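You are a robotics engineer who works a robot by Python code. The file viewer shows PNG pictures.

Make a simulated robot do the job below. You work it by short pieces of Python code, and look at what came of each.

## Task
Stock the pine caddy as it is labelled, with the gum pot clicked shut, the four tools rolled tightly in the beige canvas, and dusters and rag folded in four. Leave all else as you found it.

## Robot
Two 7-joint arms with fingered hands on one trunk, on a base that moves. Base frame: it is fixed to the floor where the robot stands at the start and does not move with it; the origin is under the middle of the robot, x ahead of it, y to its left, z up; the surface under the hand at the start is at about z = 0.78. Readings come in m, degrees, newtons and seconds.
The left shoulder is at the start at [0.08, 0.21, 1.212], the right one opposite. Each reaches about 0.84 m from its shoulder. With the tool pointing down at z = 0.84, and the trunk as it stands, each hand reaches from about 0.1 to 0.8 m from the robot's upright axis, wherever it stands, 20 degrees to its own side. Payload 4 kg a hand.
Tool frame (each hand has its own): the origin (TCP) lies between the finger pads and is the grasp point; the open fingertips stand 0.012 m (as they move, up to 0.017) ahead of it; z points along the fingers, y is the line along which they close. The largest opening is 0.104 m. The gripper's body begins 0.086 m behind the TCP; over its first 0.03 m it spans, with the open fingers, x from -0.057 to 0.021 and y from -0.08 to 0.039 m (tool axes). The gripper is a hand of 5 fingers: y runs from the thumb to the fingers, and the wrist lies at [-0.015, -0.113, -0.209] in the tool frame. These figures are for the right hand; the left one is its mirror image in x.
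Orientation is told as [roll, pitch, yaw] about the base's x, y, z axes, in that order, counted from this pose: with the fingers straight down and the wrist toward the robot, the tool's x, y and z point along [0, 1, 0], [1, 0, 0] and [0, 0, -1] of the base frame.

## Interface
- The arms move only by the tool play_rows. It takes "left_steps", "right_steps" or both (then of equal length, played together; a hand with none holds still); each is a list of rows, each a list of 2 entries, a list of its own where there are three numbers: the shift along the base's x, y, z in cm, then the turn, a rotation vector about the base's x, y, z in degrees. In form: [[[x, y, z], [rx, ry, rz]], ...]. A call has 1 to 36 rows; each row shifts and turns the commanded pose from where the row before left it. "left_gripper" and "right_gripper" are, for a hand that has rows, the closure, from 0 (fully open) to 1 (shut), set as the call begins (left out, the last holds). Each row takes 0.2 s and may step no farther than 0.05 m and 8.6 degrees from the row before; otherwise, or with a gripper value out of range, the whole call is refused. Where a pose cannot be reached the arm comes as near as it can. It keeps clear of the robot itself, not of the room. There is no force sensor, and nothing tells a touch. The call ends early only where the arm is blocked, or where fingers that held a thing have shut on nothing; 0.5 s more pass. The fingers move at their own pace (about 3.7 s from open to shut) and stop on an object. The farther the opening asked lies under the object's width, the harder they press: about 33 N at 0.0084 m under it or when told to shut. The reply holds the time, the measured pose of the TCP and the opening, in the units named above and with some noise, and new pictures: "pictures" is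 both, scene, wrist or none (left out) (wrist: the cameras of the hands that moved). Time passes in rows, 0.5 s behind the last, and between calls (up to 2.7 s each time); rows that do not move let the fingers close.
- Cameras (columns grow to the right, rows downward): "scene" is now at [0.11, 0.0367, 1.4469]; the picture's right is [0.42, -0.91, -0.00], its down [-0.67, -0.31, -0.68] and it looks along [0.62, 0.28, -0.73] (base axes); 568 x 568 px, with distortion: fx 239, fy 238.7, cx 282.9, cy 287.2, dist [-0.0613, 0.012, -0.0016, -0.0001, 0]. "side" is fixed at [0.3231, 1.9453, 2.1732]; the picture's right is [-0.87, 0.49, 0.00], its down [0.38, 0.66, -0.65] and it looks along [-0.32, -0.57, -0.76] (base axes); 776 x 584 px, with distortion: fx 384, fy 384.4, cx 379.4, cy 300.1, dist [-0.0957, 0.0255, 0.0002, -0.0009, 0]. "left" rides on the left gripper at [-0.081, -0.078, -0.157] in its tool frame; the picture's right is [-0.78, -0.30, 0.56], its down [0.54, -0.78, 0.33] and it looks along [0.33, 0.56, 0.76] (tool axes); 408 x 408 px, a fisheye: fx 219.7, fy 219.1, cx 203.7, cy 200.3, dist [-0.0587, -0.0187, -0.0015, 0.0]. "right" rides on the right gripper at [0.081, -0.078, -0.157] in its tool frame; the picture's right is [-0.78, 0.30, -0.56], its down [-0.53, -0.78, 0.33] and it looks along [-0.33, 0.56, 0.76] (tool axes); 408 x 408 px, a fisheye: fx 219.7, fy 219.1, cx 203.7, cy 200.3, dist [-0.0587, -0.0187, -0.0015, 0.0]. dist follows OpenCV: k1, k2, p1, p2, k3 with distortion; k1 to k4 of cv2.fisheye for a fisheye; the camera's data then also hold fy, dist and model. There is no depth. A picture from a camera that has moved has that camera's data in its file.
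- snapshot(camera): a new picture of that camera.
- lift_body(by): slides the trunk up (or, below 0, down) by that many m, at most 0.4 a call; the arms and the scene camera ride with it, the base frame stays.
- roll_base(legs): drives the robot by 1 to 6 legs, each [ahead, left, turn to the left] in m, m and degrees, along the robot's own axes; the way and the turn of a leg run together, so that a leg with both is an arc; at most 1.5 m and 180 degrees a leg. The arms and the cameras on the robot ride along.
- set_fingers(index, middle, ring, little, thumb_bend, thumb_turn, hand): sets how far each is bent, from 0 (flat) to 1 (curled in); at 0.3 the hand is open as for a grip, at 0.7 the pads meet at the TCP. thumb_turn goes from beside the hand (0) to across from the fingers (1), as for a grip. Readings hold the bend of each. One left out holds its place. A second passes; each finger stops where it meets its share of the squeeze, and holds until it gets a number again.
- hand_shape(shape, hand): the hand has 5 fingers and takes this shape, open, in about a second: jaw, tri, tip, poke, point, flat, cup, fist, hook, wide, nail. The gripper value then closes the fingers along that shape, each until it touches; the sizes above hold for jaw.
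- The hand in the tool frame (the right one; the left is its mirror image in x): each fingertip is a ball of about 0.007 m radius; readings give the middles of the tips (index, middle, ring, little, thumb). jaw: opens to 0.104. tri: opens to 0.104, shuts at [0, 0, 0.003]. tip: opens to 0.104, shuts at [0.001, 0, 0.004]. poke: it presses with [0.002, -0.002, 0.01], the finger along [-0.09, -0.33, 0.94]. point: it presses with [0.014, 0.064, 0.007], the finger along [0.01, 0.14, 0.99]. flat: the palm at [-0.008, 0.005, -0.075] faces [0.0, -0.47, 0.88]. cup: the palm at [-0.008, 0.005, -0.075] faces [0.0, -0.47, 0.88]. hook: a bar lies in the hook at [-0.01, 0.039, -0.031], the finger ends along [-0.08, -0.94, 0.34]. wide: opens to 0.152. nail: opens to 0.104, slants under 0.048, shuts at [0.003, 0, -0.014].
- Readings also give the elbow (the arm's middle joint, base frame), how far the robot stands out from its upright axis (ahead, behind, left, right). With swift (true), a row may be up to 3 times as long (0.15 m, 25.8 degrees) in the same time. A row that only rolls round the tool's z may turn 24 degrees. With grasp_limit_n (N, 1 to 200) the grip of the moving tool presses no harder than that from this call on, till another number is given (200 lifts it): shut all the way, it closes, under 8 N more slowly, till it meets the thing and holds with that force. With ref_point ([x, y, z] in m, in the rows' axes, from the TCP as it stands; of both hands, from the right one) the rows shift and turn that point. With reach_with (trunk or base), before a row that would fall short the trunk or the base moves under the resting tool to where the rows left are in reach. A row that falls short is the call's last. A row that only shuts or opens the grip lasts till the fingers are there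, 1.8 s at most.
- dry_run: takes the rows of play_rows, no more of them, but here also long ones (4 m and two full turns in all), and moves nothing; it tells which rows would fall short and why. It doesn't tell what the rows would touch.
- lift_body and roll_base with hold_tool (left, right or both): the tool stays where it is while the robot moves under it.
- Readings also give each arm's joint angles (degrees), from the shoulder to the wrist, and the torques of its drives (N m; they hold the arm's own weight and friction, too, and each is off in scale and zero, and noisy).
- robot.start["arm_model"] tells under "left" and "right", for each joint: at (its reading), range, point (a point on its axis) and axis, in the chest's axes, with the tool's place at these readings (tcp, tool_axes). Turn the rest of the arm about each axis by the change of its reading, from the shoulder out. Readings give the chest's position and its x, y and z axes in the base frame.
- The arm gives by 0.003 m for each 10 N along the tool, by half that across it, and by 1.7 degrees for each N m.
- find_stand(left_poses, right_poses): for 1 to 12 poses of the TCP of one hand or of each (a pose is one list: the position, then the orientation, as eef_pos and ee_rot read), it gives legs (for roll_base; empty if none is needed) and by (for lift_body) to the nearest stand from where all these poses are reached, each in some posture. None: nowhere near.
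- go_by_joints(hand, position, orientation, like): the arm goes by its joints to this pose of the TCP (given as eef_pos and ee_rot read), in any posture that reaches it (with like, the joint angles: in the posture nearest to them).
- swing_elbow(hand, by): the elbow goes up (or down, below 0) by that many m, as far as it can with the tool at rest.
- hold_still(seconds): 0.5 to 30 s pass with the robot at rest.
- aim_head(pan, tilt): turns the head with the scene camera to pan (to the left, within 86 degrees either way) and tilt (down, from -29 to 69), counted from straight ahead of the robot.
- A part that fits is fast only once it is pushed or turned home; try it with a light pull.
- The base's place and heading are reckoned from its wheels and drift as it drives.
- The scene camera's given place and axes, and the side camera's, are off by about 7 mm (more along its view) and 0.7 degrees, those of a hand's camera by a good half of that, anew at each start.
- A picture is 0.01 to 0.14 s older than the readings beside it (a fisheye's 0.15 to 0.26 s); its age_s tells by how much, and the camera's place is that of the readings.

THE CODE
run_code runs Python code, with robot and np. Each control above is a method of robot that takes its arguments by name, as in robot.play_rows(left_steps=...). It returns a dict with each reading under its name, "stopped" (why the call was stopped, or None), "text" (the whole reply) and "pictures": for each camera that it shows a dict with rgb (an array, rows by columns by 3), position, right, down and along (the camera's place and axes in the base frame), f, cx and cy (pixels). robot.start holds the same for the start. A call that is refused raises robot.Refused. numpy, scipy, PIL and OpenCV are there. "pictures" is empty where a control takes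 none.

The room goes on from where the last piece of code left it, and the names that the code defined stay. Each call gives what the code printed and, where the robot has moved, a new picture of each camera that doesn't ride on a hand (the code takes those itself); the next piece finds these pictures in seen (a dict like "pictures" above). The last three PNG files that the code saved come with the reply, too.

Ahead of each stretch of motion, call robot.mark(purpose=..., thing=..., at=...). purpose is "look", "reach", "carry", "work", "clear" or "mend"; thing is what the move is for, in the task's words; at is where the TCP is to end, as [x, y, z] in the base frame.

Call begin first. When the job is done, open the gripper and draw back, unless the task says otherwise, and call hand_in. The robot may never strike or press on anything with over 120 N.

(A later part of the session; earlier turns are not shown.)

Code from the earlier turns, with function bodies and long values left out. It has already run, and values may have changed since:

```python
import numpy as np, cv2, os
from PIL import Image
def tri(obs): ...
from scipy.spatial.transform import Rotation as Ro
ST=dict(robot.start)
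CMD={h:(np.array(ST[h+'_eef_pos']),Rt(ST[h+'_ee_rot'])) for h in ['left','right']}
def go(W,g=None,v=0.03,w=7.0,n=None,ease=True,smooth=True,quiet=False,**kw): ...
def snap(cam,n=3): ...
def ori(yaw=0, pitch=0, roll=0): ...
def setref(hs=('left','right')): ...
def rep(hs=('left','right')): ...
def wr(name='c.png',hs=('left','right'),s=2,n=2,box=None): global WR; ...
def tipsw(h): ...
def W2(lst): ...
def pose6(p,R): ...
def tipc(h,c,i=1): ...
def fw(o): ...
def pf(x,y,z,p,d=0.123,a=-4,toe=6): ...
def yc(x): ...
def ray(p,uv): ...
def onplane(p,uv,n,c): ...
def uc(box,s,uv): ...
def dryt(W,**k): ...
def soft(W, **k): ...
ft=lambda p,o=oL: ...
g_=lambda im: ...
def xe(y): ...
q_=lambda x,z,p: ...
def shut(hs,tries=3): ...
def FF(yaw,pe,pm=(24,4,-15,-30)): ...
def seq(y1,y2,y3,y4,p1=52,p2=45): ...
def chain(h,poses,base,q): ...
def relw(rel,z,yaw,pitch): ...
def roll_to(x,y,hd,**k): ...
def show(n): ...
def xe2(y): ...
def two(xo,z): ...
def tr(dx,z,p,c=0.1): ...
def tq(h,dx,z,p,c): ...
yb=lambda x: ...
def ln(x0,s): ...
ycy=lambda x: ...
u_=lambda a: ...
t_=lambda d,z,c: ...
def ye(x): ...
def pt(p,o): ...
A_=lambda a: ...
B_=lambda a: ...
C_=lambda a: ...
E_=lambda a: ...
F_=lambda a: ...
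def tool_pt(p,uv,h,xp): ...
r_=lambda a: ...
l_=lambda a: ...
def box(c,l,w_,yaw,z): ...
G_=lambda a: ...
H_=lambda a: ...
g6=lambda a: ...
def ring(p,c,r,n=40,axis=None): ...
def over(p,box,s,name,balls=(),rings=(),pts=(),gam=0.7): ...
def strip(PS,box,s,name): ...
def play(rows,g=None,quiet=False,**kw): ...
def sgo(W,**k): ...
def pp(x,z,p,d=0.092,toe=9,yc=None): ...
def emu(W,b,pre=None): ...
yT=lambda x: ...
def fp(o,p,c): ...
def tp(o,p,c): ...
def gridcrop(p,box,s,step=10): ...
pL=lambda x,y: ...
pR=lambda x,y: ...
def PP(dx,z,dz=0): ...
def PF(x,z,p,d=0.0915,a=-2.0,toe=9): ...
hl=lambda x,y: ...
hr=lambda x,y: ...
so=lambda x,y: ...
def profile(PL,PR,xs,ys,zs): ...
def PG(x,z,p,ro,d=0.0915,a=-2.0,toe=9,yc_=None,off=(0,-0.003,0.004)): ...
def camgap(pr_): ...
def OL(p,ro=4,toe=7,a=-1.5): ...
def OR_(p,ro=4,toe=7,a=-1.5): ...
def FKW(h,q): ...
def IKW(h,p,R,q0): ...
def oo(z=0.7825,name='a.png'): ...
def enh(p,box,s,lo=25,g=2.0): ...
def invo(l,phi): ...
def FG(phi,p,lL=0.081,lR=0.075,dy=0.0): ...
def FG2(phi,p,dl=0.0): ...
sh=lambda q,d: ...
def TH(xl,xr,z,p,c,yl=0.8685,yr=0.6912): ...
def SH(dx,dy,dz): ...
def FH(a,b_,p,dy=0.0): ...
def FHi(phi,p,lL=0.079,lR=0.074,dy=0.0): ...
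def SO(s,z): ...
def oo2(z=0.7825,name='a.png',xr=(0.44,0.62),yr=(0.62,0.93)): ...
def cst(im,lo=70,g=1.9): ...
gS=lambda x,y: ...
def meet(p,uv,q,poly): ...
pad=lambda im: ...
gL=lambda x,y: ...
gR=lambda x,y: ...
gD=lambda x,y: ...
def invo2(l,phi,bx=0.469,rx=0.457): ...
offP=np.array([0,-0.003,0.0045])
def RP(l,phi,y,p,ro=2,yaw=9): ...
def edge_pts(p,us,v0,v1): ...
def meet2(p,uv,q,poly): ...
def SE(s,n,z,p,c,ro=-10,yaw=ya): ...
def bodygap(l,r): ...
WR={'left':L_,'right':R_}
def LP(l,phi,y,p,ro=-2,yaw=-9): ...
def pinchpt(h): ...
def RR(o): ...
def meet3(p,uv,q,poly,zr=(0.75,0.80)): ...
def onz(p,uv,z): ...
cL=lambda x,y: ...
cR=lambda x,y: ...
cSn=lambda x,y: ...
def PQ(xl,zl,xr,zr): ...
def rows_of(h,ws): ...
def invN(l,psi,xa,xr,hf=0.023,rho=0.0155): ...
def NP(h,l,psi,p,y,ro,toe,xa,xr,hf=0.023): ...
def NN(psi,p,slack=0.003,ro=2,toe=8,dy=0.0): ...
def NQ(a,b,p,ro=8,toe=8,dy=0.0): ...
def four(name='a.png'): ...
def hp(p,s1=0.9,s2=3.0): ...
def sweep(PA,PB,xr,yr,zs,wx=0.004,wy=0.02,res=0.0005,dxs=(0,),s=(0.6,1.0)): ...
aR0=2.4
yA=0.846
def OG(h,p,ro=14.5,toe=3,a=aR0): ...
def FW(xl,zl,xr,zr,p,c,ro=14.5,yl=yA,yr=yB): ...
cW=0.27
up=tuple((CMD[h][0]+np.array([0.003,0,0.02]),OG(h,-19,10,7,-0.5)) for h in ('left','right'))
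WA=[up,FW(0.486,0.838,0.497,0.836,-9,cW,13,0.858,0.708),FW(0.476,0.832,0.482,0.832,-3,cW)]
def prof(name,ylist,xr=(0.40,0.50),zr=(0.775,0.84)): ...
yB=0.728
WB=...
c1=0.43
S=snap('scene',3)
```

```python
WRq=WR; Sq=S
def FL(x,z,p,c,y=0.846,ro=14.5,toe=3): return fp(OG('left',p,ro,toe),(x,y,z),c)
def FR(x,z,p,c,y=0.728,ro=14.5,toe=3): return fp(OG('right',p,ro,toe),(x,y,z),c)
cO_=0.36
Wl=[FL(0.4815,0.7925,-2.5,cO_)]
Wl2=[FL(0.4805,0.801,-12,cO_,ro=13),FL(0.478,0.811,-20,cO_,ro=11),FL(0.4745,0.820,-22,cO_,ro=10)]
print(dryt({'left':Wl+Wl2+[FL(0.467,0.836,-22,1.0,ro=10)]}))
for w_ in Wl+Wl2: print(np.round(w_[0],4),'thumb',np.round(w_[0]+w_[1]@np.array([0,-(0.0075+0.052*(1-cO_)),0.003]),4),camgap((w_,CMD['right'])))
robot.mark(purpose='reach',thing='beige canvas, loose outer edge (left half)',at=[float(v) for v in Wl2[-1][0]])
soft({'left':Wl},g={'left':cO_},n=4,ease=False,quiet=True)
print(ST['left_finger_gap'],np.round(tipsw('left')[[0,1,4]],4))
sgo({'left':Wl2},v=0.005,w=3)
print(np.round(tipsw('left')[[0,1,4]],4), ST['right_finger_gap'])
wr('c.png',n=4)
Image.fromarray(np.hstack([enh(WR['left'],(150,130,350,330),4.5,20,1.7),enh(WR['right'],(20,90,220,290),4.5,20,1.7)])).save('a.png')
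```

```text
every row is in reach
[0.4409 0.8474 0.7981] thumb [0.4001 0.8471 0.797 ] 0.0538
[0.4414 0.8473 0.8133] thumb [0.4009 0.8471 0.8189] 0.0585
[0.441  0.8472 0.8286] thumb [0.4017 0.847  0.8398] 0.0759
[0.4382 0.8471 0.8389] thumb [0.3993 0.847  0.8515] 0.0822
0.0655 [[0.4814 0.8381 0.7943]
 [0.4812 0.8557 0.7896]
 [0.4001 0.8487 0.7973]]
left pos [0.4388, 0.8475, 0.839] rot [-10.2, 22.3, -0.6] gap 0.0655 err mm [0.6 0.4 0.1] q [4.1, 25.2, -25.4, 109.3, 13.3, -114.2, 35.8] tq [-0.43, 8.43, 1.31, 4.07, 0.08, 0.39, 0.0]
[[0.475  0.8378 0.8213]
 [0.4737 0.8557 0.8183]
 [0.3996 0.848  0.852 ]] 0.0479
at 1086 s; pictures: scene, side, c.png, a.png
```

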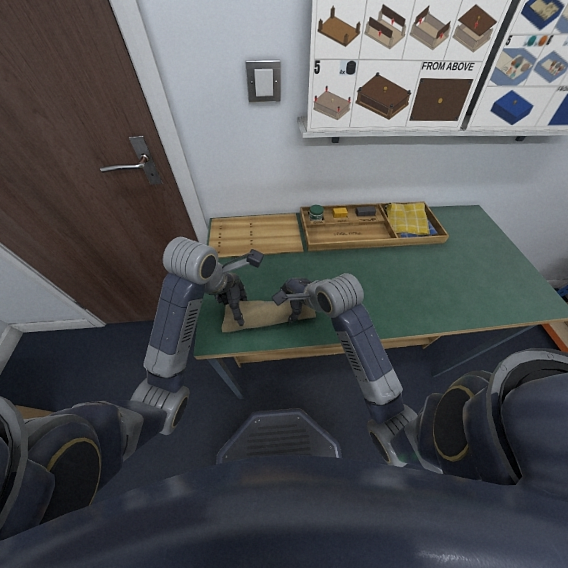

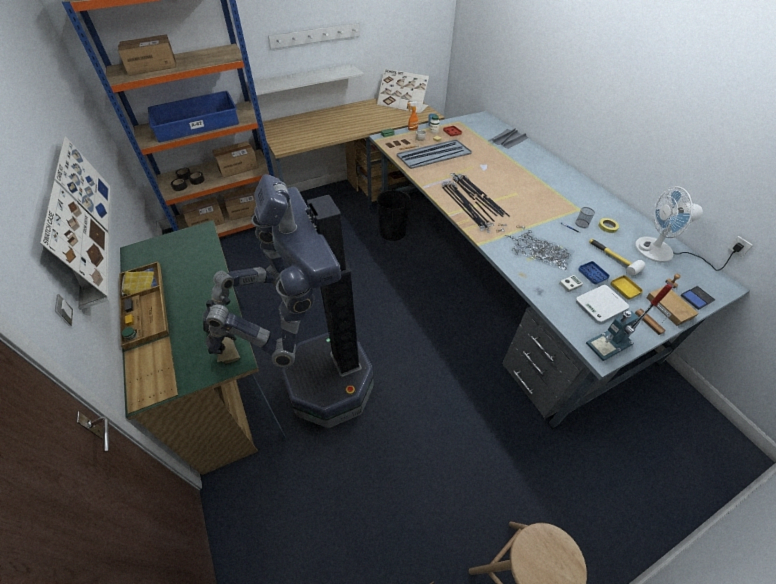

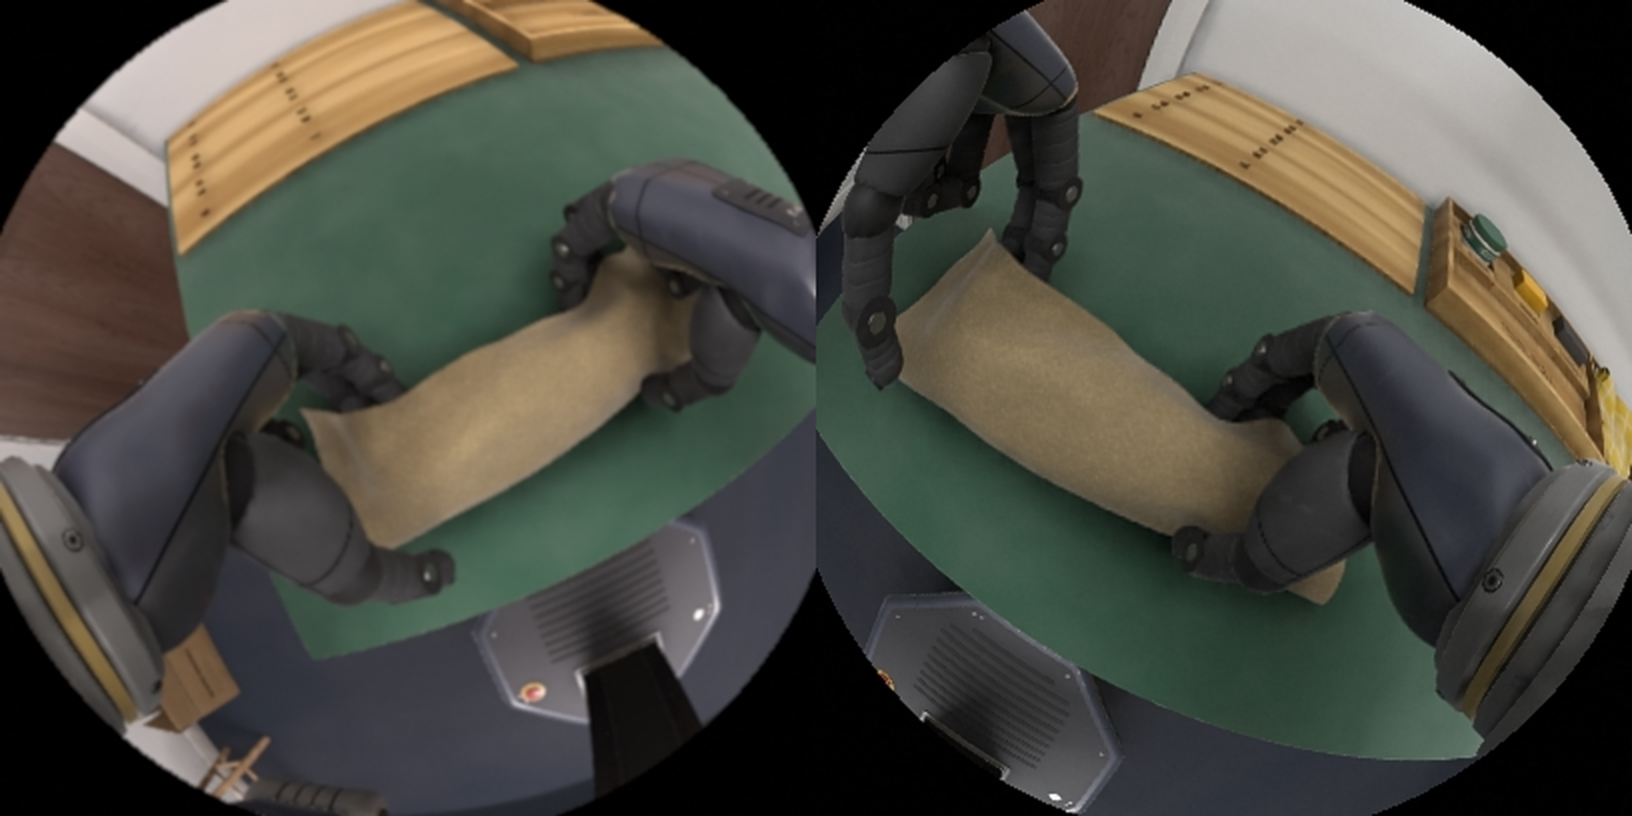

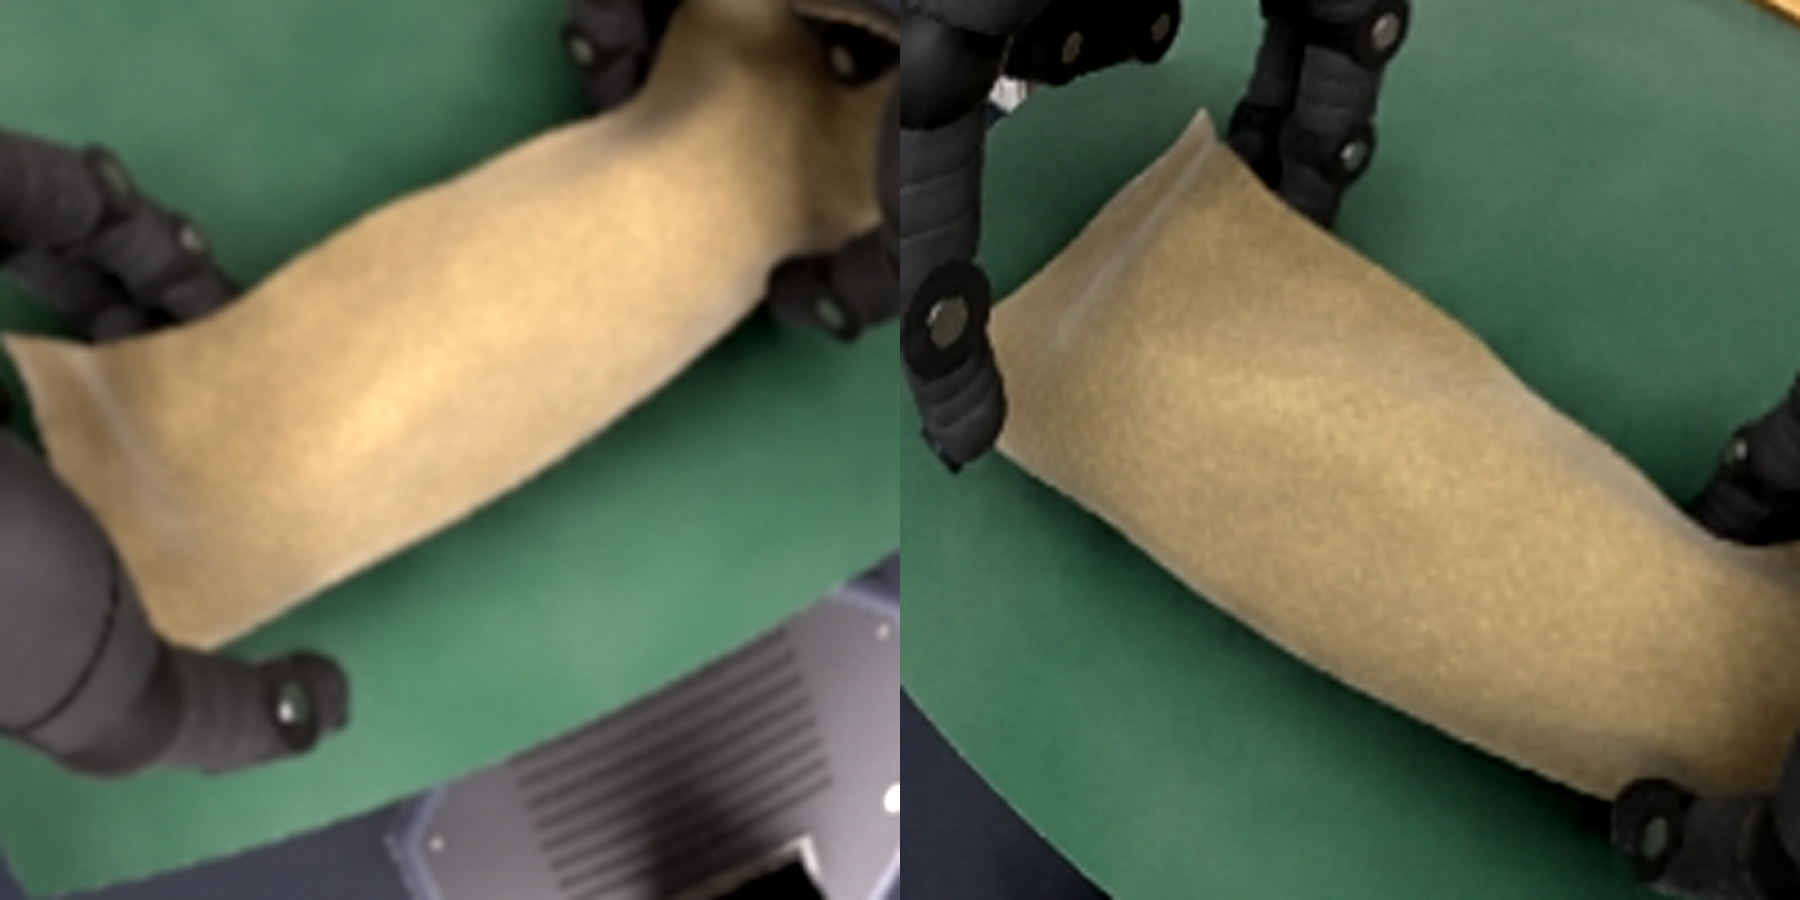

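```python
aL_=lambda x,y:(150+x/4.5-0.5,130+y/4.5-0.5); aR_=lambda x,y:(20+(x-900)/4.5-0.5,90+y/4.5-0.5)
EL=np.array([aL_(*q) for q in [(3,335),(85,345),(150,333),(205,316),(260,283),(320,243),(380,206),(450,178),(530,138),(600,115)]])
ER=np.array([aR_(*q) for q in [(1203,110),(1225,143),(1280,192),(1330,230),(1400,283),(1470,332),(1520,381),(1600,443),(1660,495),(1720,541)]])
for uv in EL: print(meet3(WR['left'],uv,WR['right'],ER,(0.785,0.85)))
print(tri([(WR['left'],EL[0]),(WR['right'],ER[0])]))
```

```text
(array([0.5028, 0.8958, 0.7999]), 0.04)
(array([0.4837, 0.8687, 0.8211]), 0.05)
(array([0.4773, 0.8523, 0.8269]), 0.04)
(array([0.4744, 0.8398, 0.8285]), 0.06)
(array([0.4761, 0.8275, 0.823 ]), 0.03)
(array([0.4794, 0.8134, 0.8148]), 0.05)
(array([0.4817, 0.7985, 0.8082]), 0.02)
(array([0.481 , 0.7816, 0.8025]), 0.02)
(array([0.4821, 0.7596, 0.7944]), 0.06)
(array([0.4787, 0.7418, 0.7947]), 0.01)
(array([0.4995, 0.8931, 0.8075]), [array([-0.3,  0.9]), array([ 0.8, -0.1])])
at 1086 s; pictures: none, as the robot has not moved
```

```python
def seq(h,poses,g=None,**kw):
    p,R=CMD[h]; rows=[]
    for q,Q in poses:
        rows.append([list(map(float,(q-p)*100)),list(map(float,Ro.from_matrix(Q@R.T).as_rotvec(degrees=True)))]); p,R=q,Q
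    try: play({h:rows},g,True,**kw)
    except RuntimeError as e: print('stop',e)
N=12; ks=np.arange(1,N+1)
xs_=np.interp(ks,[0,3,7,12],[0.4745,0.4705,0.4655,0.4645]); zs_=np.interp(ks,[0,3,7,12],[0.820,0.8265,0.8325,0.8335]); ps_=np.interp(ks,[0,7,12],[-22,-20,-19])
poses=[FL(x,z,p,min(1.0,cO_+0.054*k),ro=10) for x,z,p,k in zip(xs_,zs_,ps_,ks)]
print(dryt({'left':poses[1::2]}))
robot.mark(purpose='work',thing='beige canvas, loose outer edge (left half)',at=[float(v) for v in poses[-1][0]])
seq('left',poses,{'left':1.0},grasp_limit_n=14)
print(np.round(tipsw('left')[[0,1,4]],4),ST['left_finger_gap'],np.array(ST['left_fingertips'])[[0,1,4],1], ST['right_finger_gap'])
wr('c.png',n=3)
Image.fromarray(np.hstack([enh(WR['left'],(150,130,350,330),4.5,20,1.7),enh(WR['right'],(20,90,220,290),4.5,20,1.7)])).save('a.png')
```

```text
every row is in reach
[[0.4603 0.8389 0.8362]
 [0.4596 0.8561 0.8321]
 [0.4491 0.8479 0.839 ]] 0.0 [ 0.0025  0.003  -0.0091] 0.0479
at 1090 s; pictures: scene, side, c.png, a.png
```

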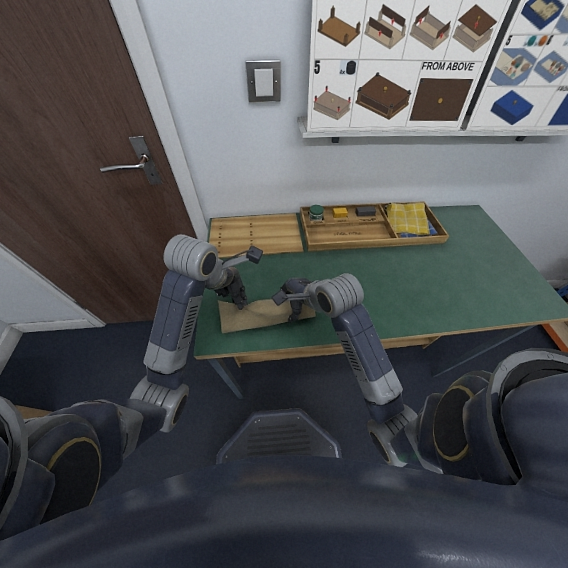

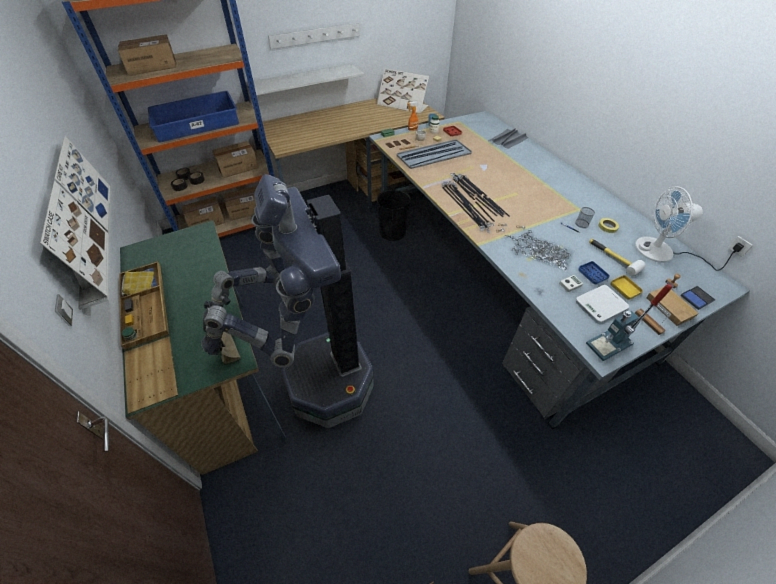

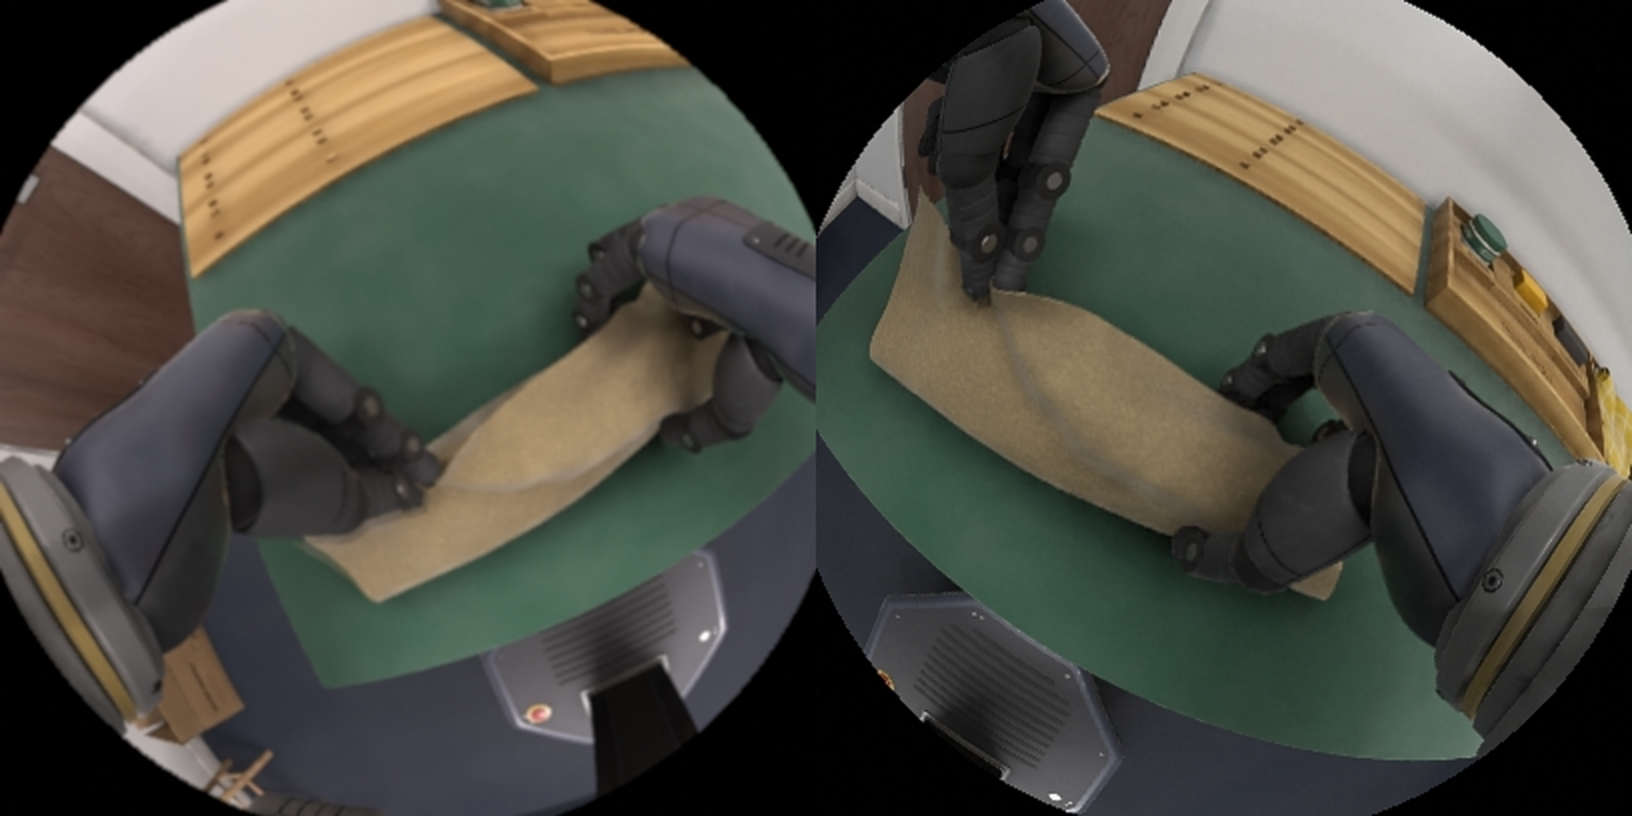

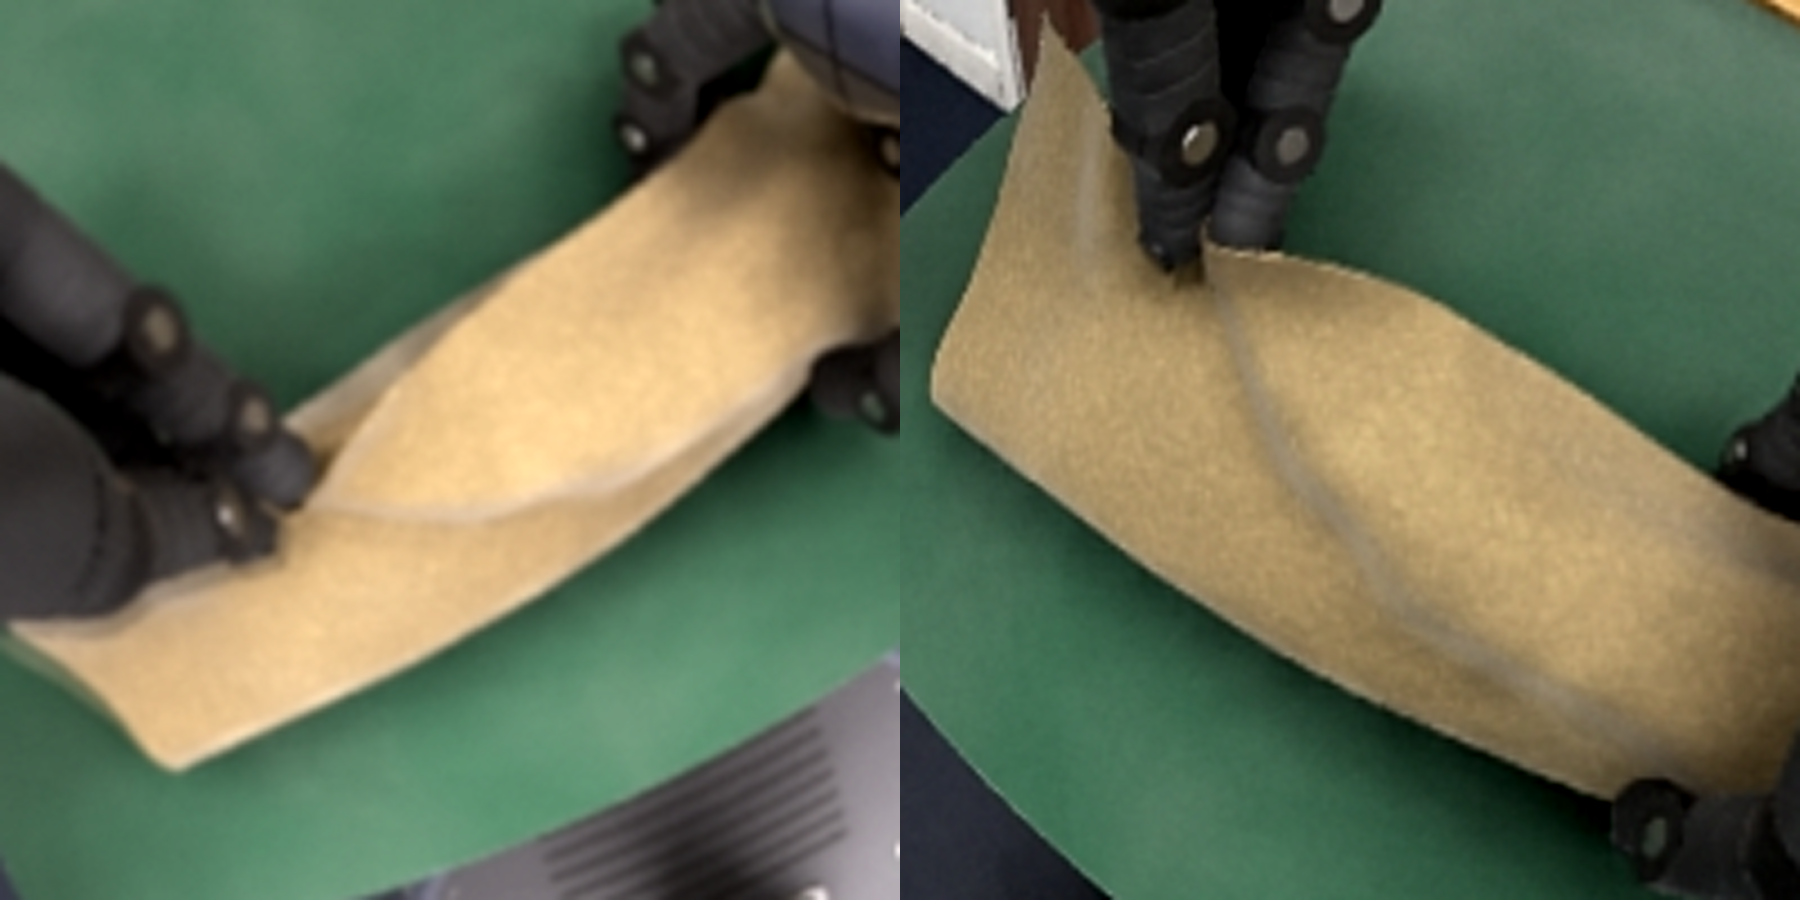

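```python
def PLq(x,z,p,y=0.847,ro=10): R=OG('left',p,ro); return (np.array([x,y,z])-R@offP,R)
print(np.round(pinchpt('left'),4)); setref()
robot.mark(purpose='work',thing='beige canvas, drawn tight (left half)',at=[0.486,0.848,0.826])
sgo({'left':[PLq(0.470,0.834,-20),PLq(0.482,0.823,-22,0.848)]},v=0.004,quiet=True); rep(); print(ST['right_finger_gap'])
wr('c.png',n=5); S=snap('scene',3); S2=Sq; four('b.png'); prof('a.png',(0.76,0.78,0.80,0.82))
```

```text
[0.4544 0.846  0.8365]
l cmd z 0.8260 err [-0.1  1.   0.1] F [-0.3 -1.6 -1.8] gap 0.0 tipz [  3.2   5.1 -65.3 -70.9   3.6] tipy [ 0.5  1.2 -4.2 -5.7 -3.3]
r cmd z 0.7970 err [-0.3 -0.2  0.5] F [ 0.7  0.9 -1. ] gap 0.0482 tipz [  3.8   3.9 -55.5 -63.    3.6] tipy [ 31.   29.3  -6.5  -8.8 -33.1]
0.0482
at 1092 s; pictures: scene, side, c.png, b.png, a.png
```

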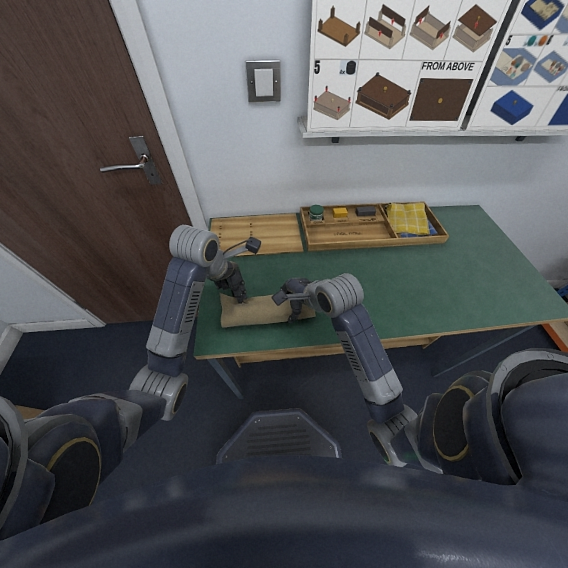

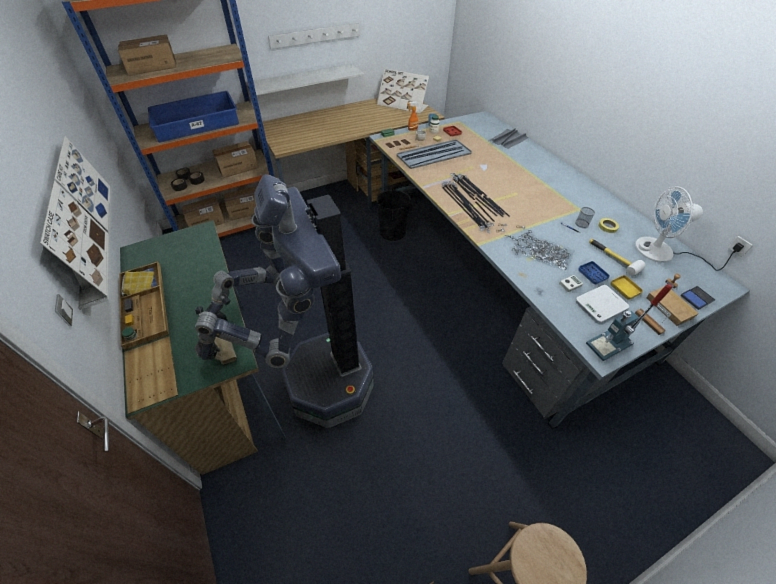

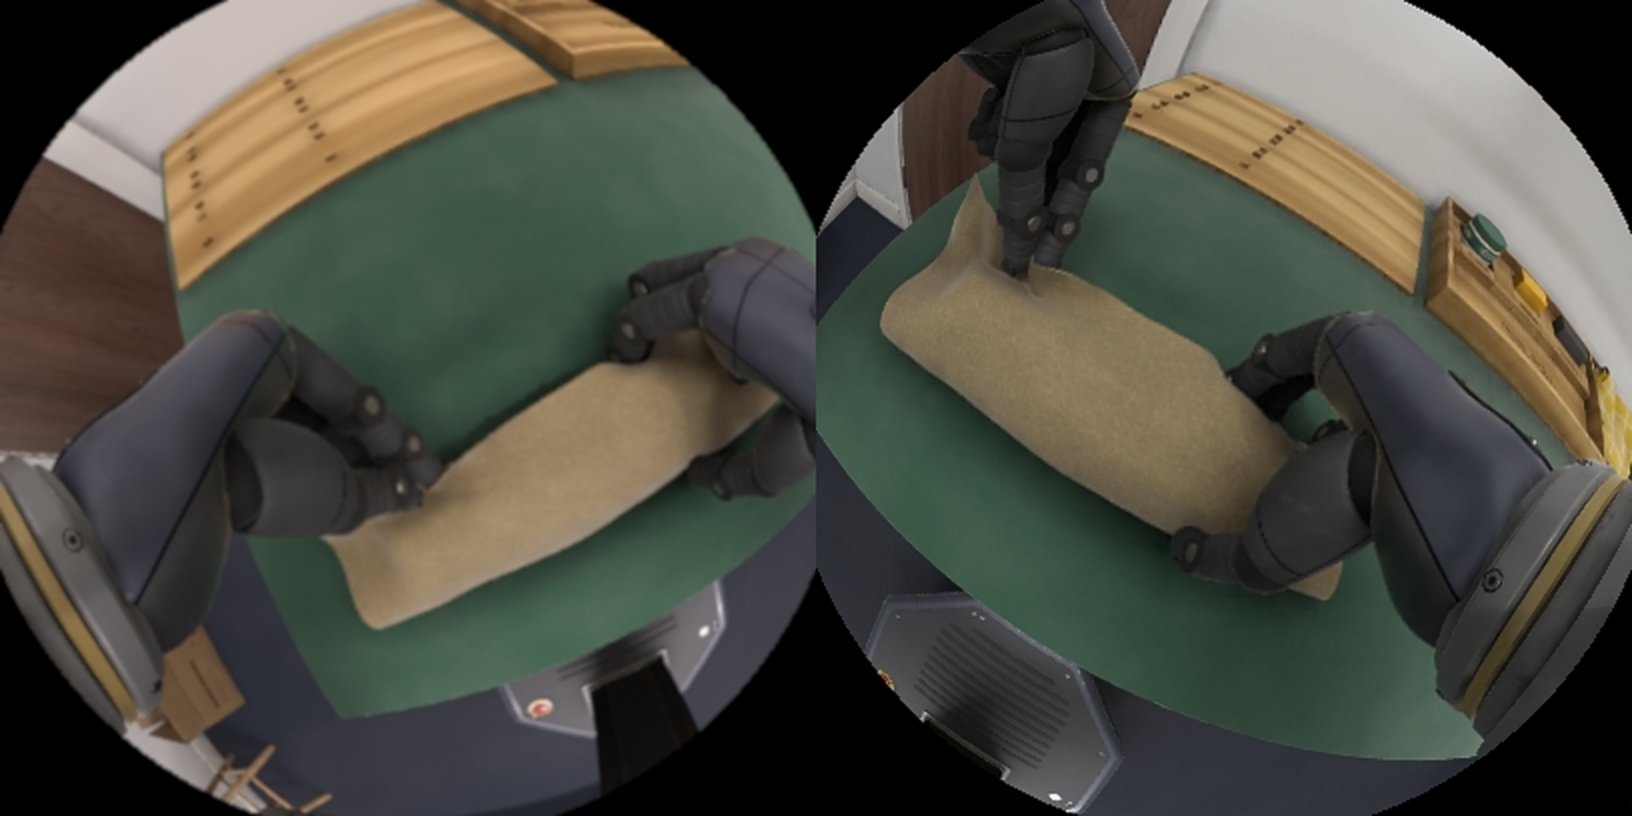

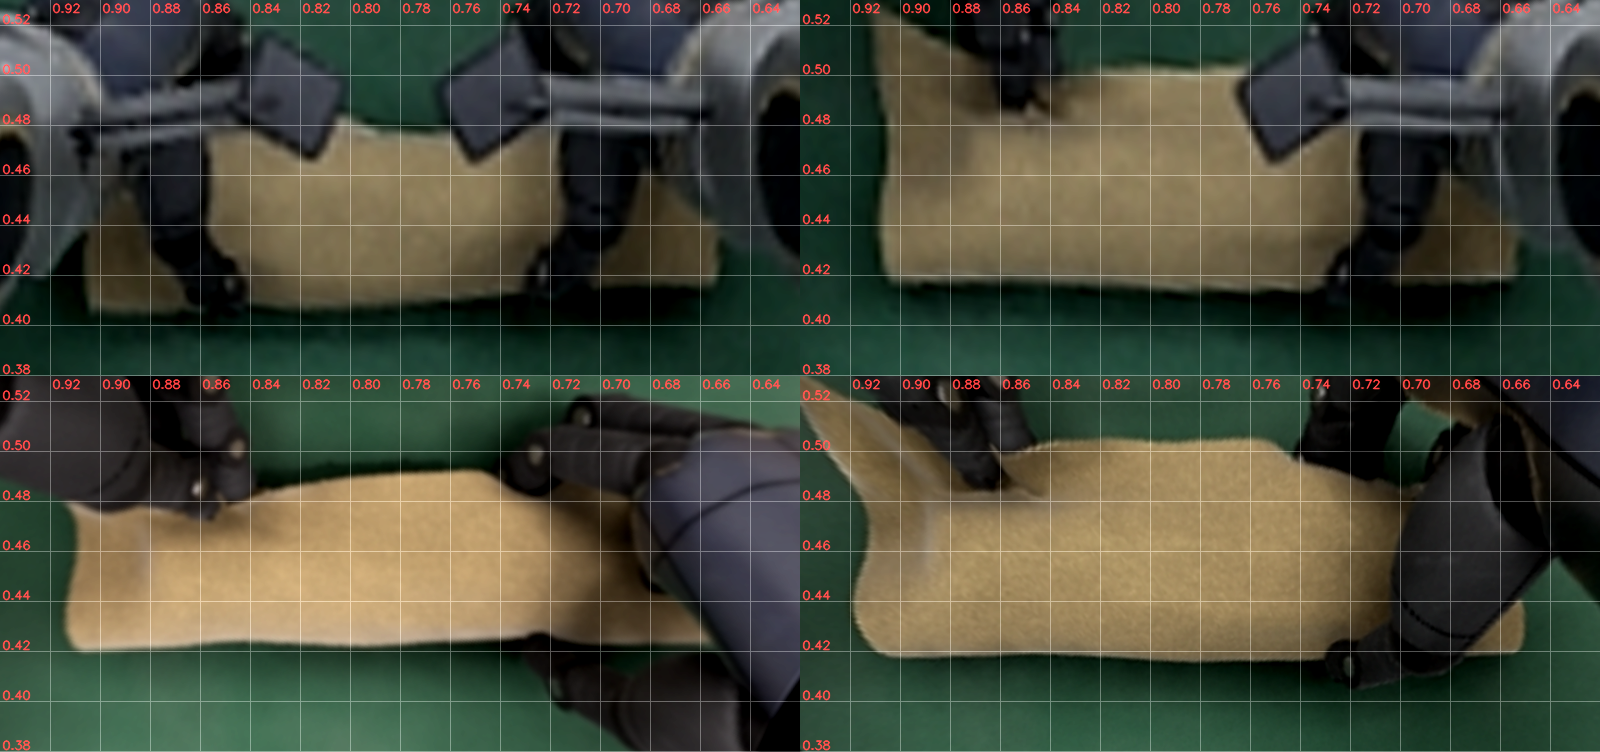

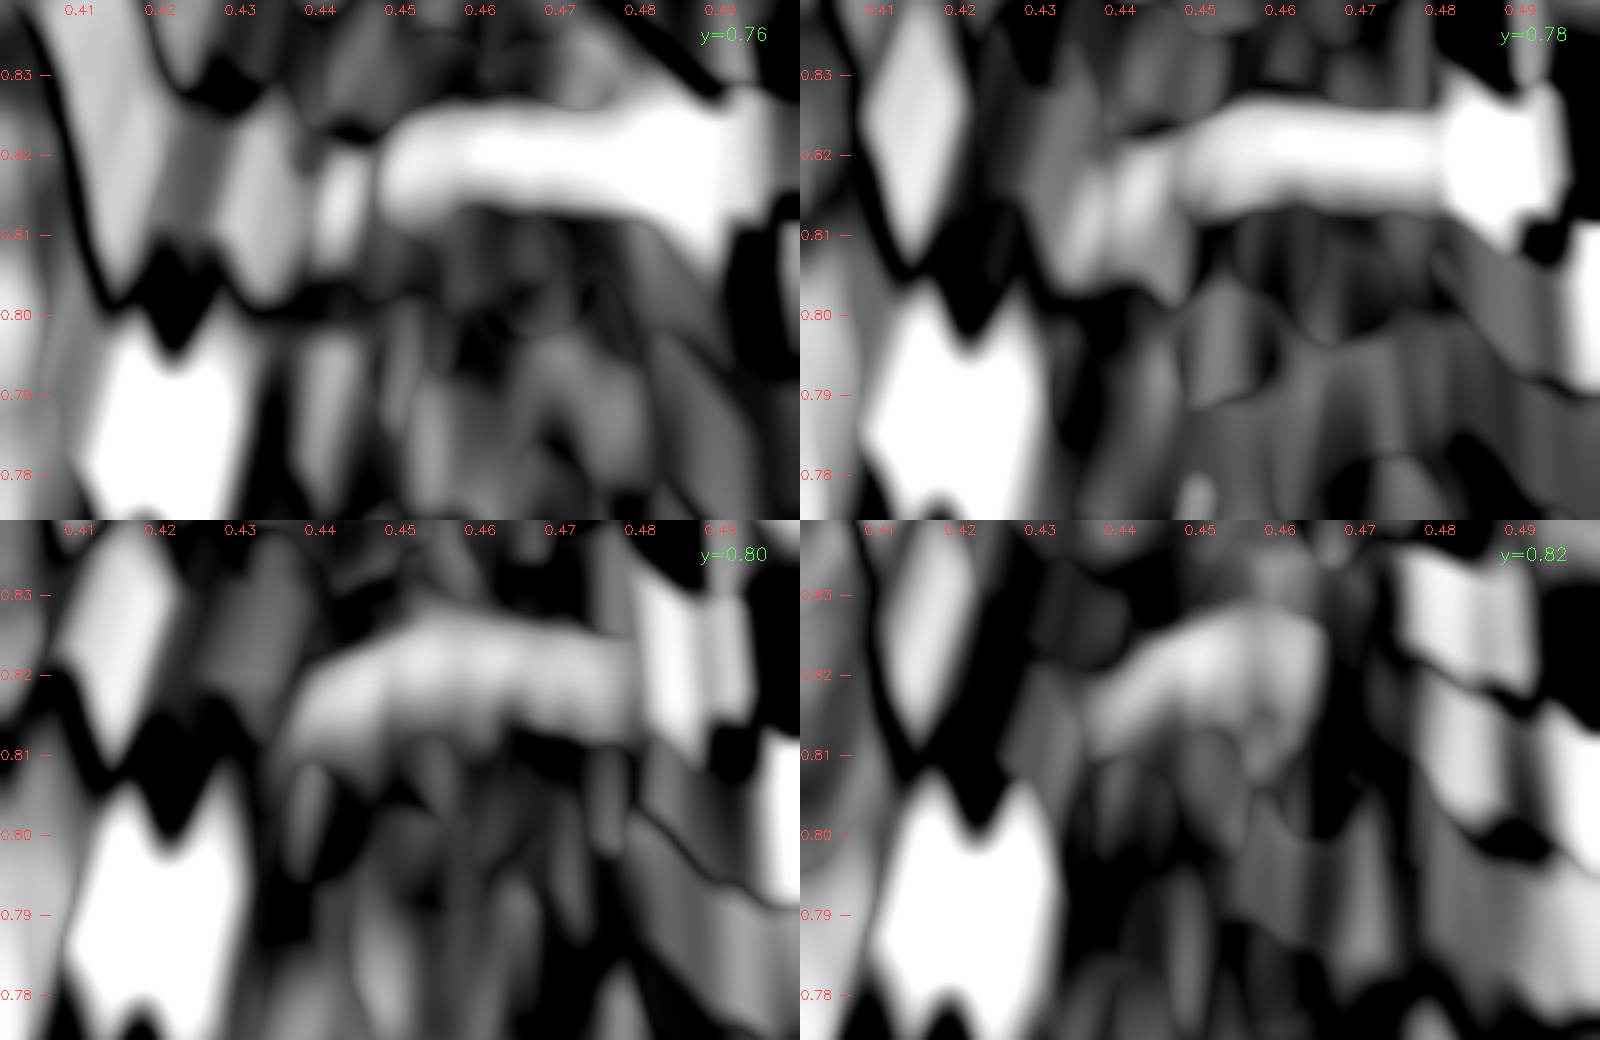

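```python
We=PLq(0.4875,0.805,-22,0.848)
sgo({'left':[PLq(0.4865,0.814,-22,0.848),We]},v=0.004,quiet=True)
robot.mark(purpose='clear',thing='beige canvas, outer edge',at=[0.50,0.848,0.81])
R_o=OG('left',-13,10)
th=We[0]+We[1]@np.array([0,-0.006,0.004])
soft({'left':[tp(R_o,th+np.array([0,0,-0.002]),0.8)]},g={'left':0.8},n=4,ease=False,quiet=True)
print(np.round(tipsw('left')[[0,1,4]],4))
wr('c.png',n=3); S=snap('scene',3); four('b.png')
```

```text
[[0.5202 0.8403 0.798 ]
 [0.5182 0.857  0.7948]
 [0.4832 0.8498 0.8045]]
at 1096 s; pictures: scene, side, c.png, b.png
```

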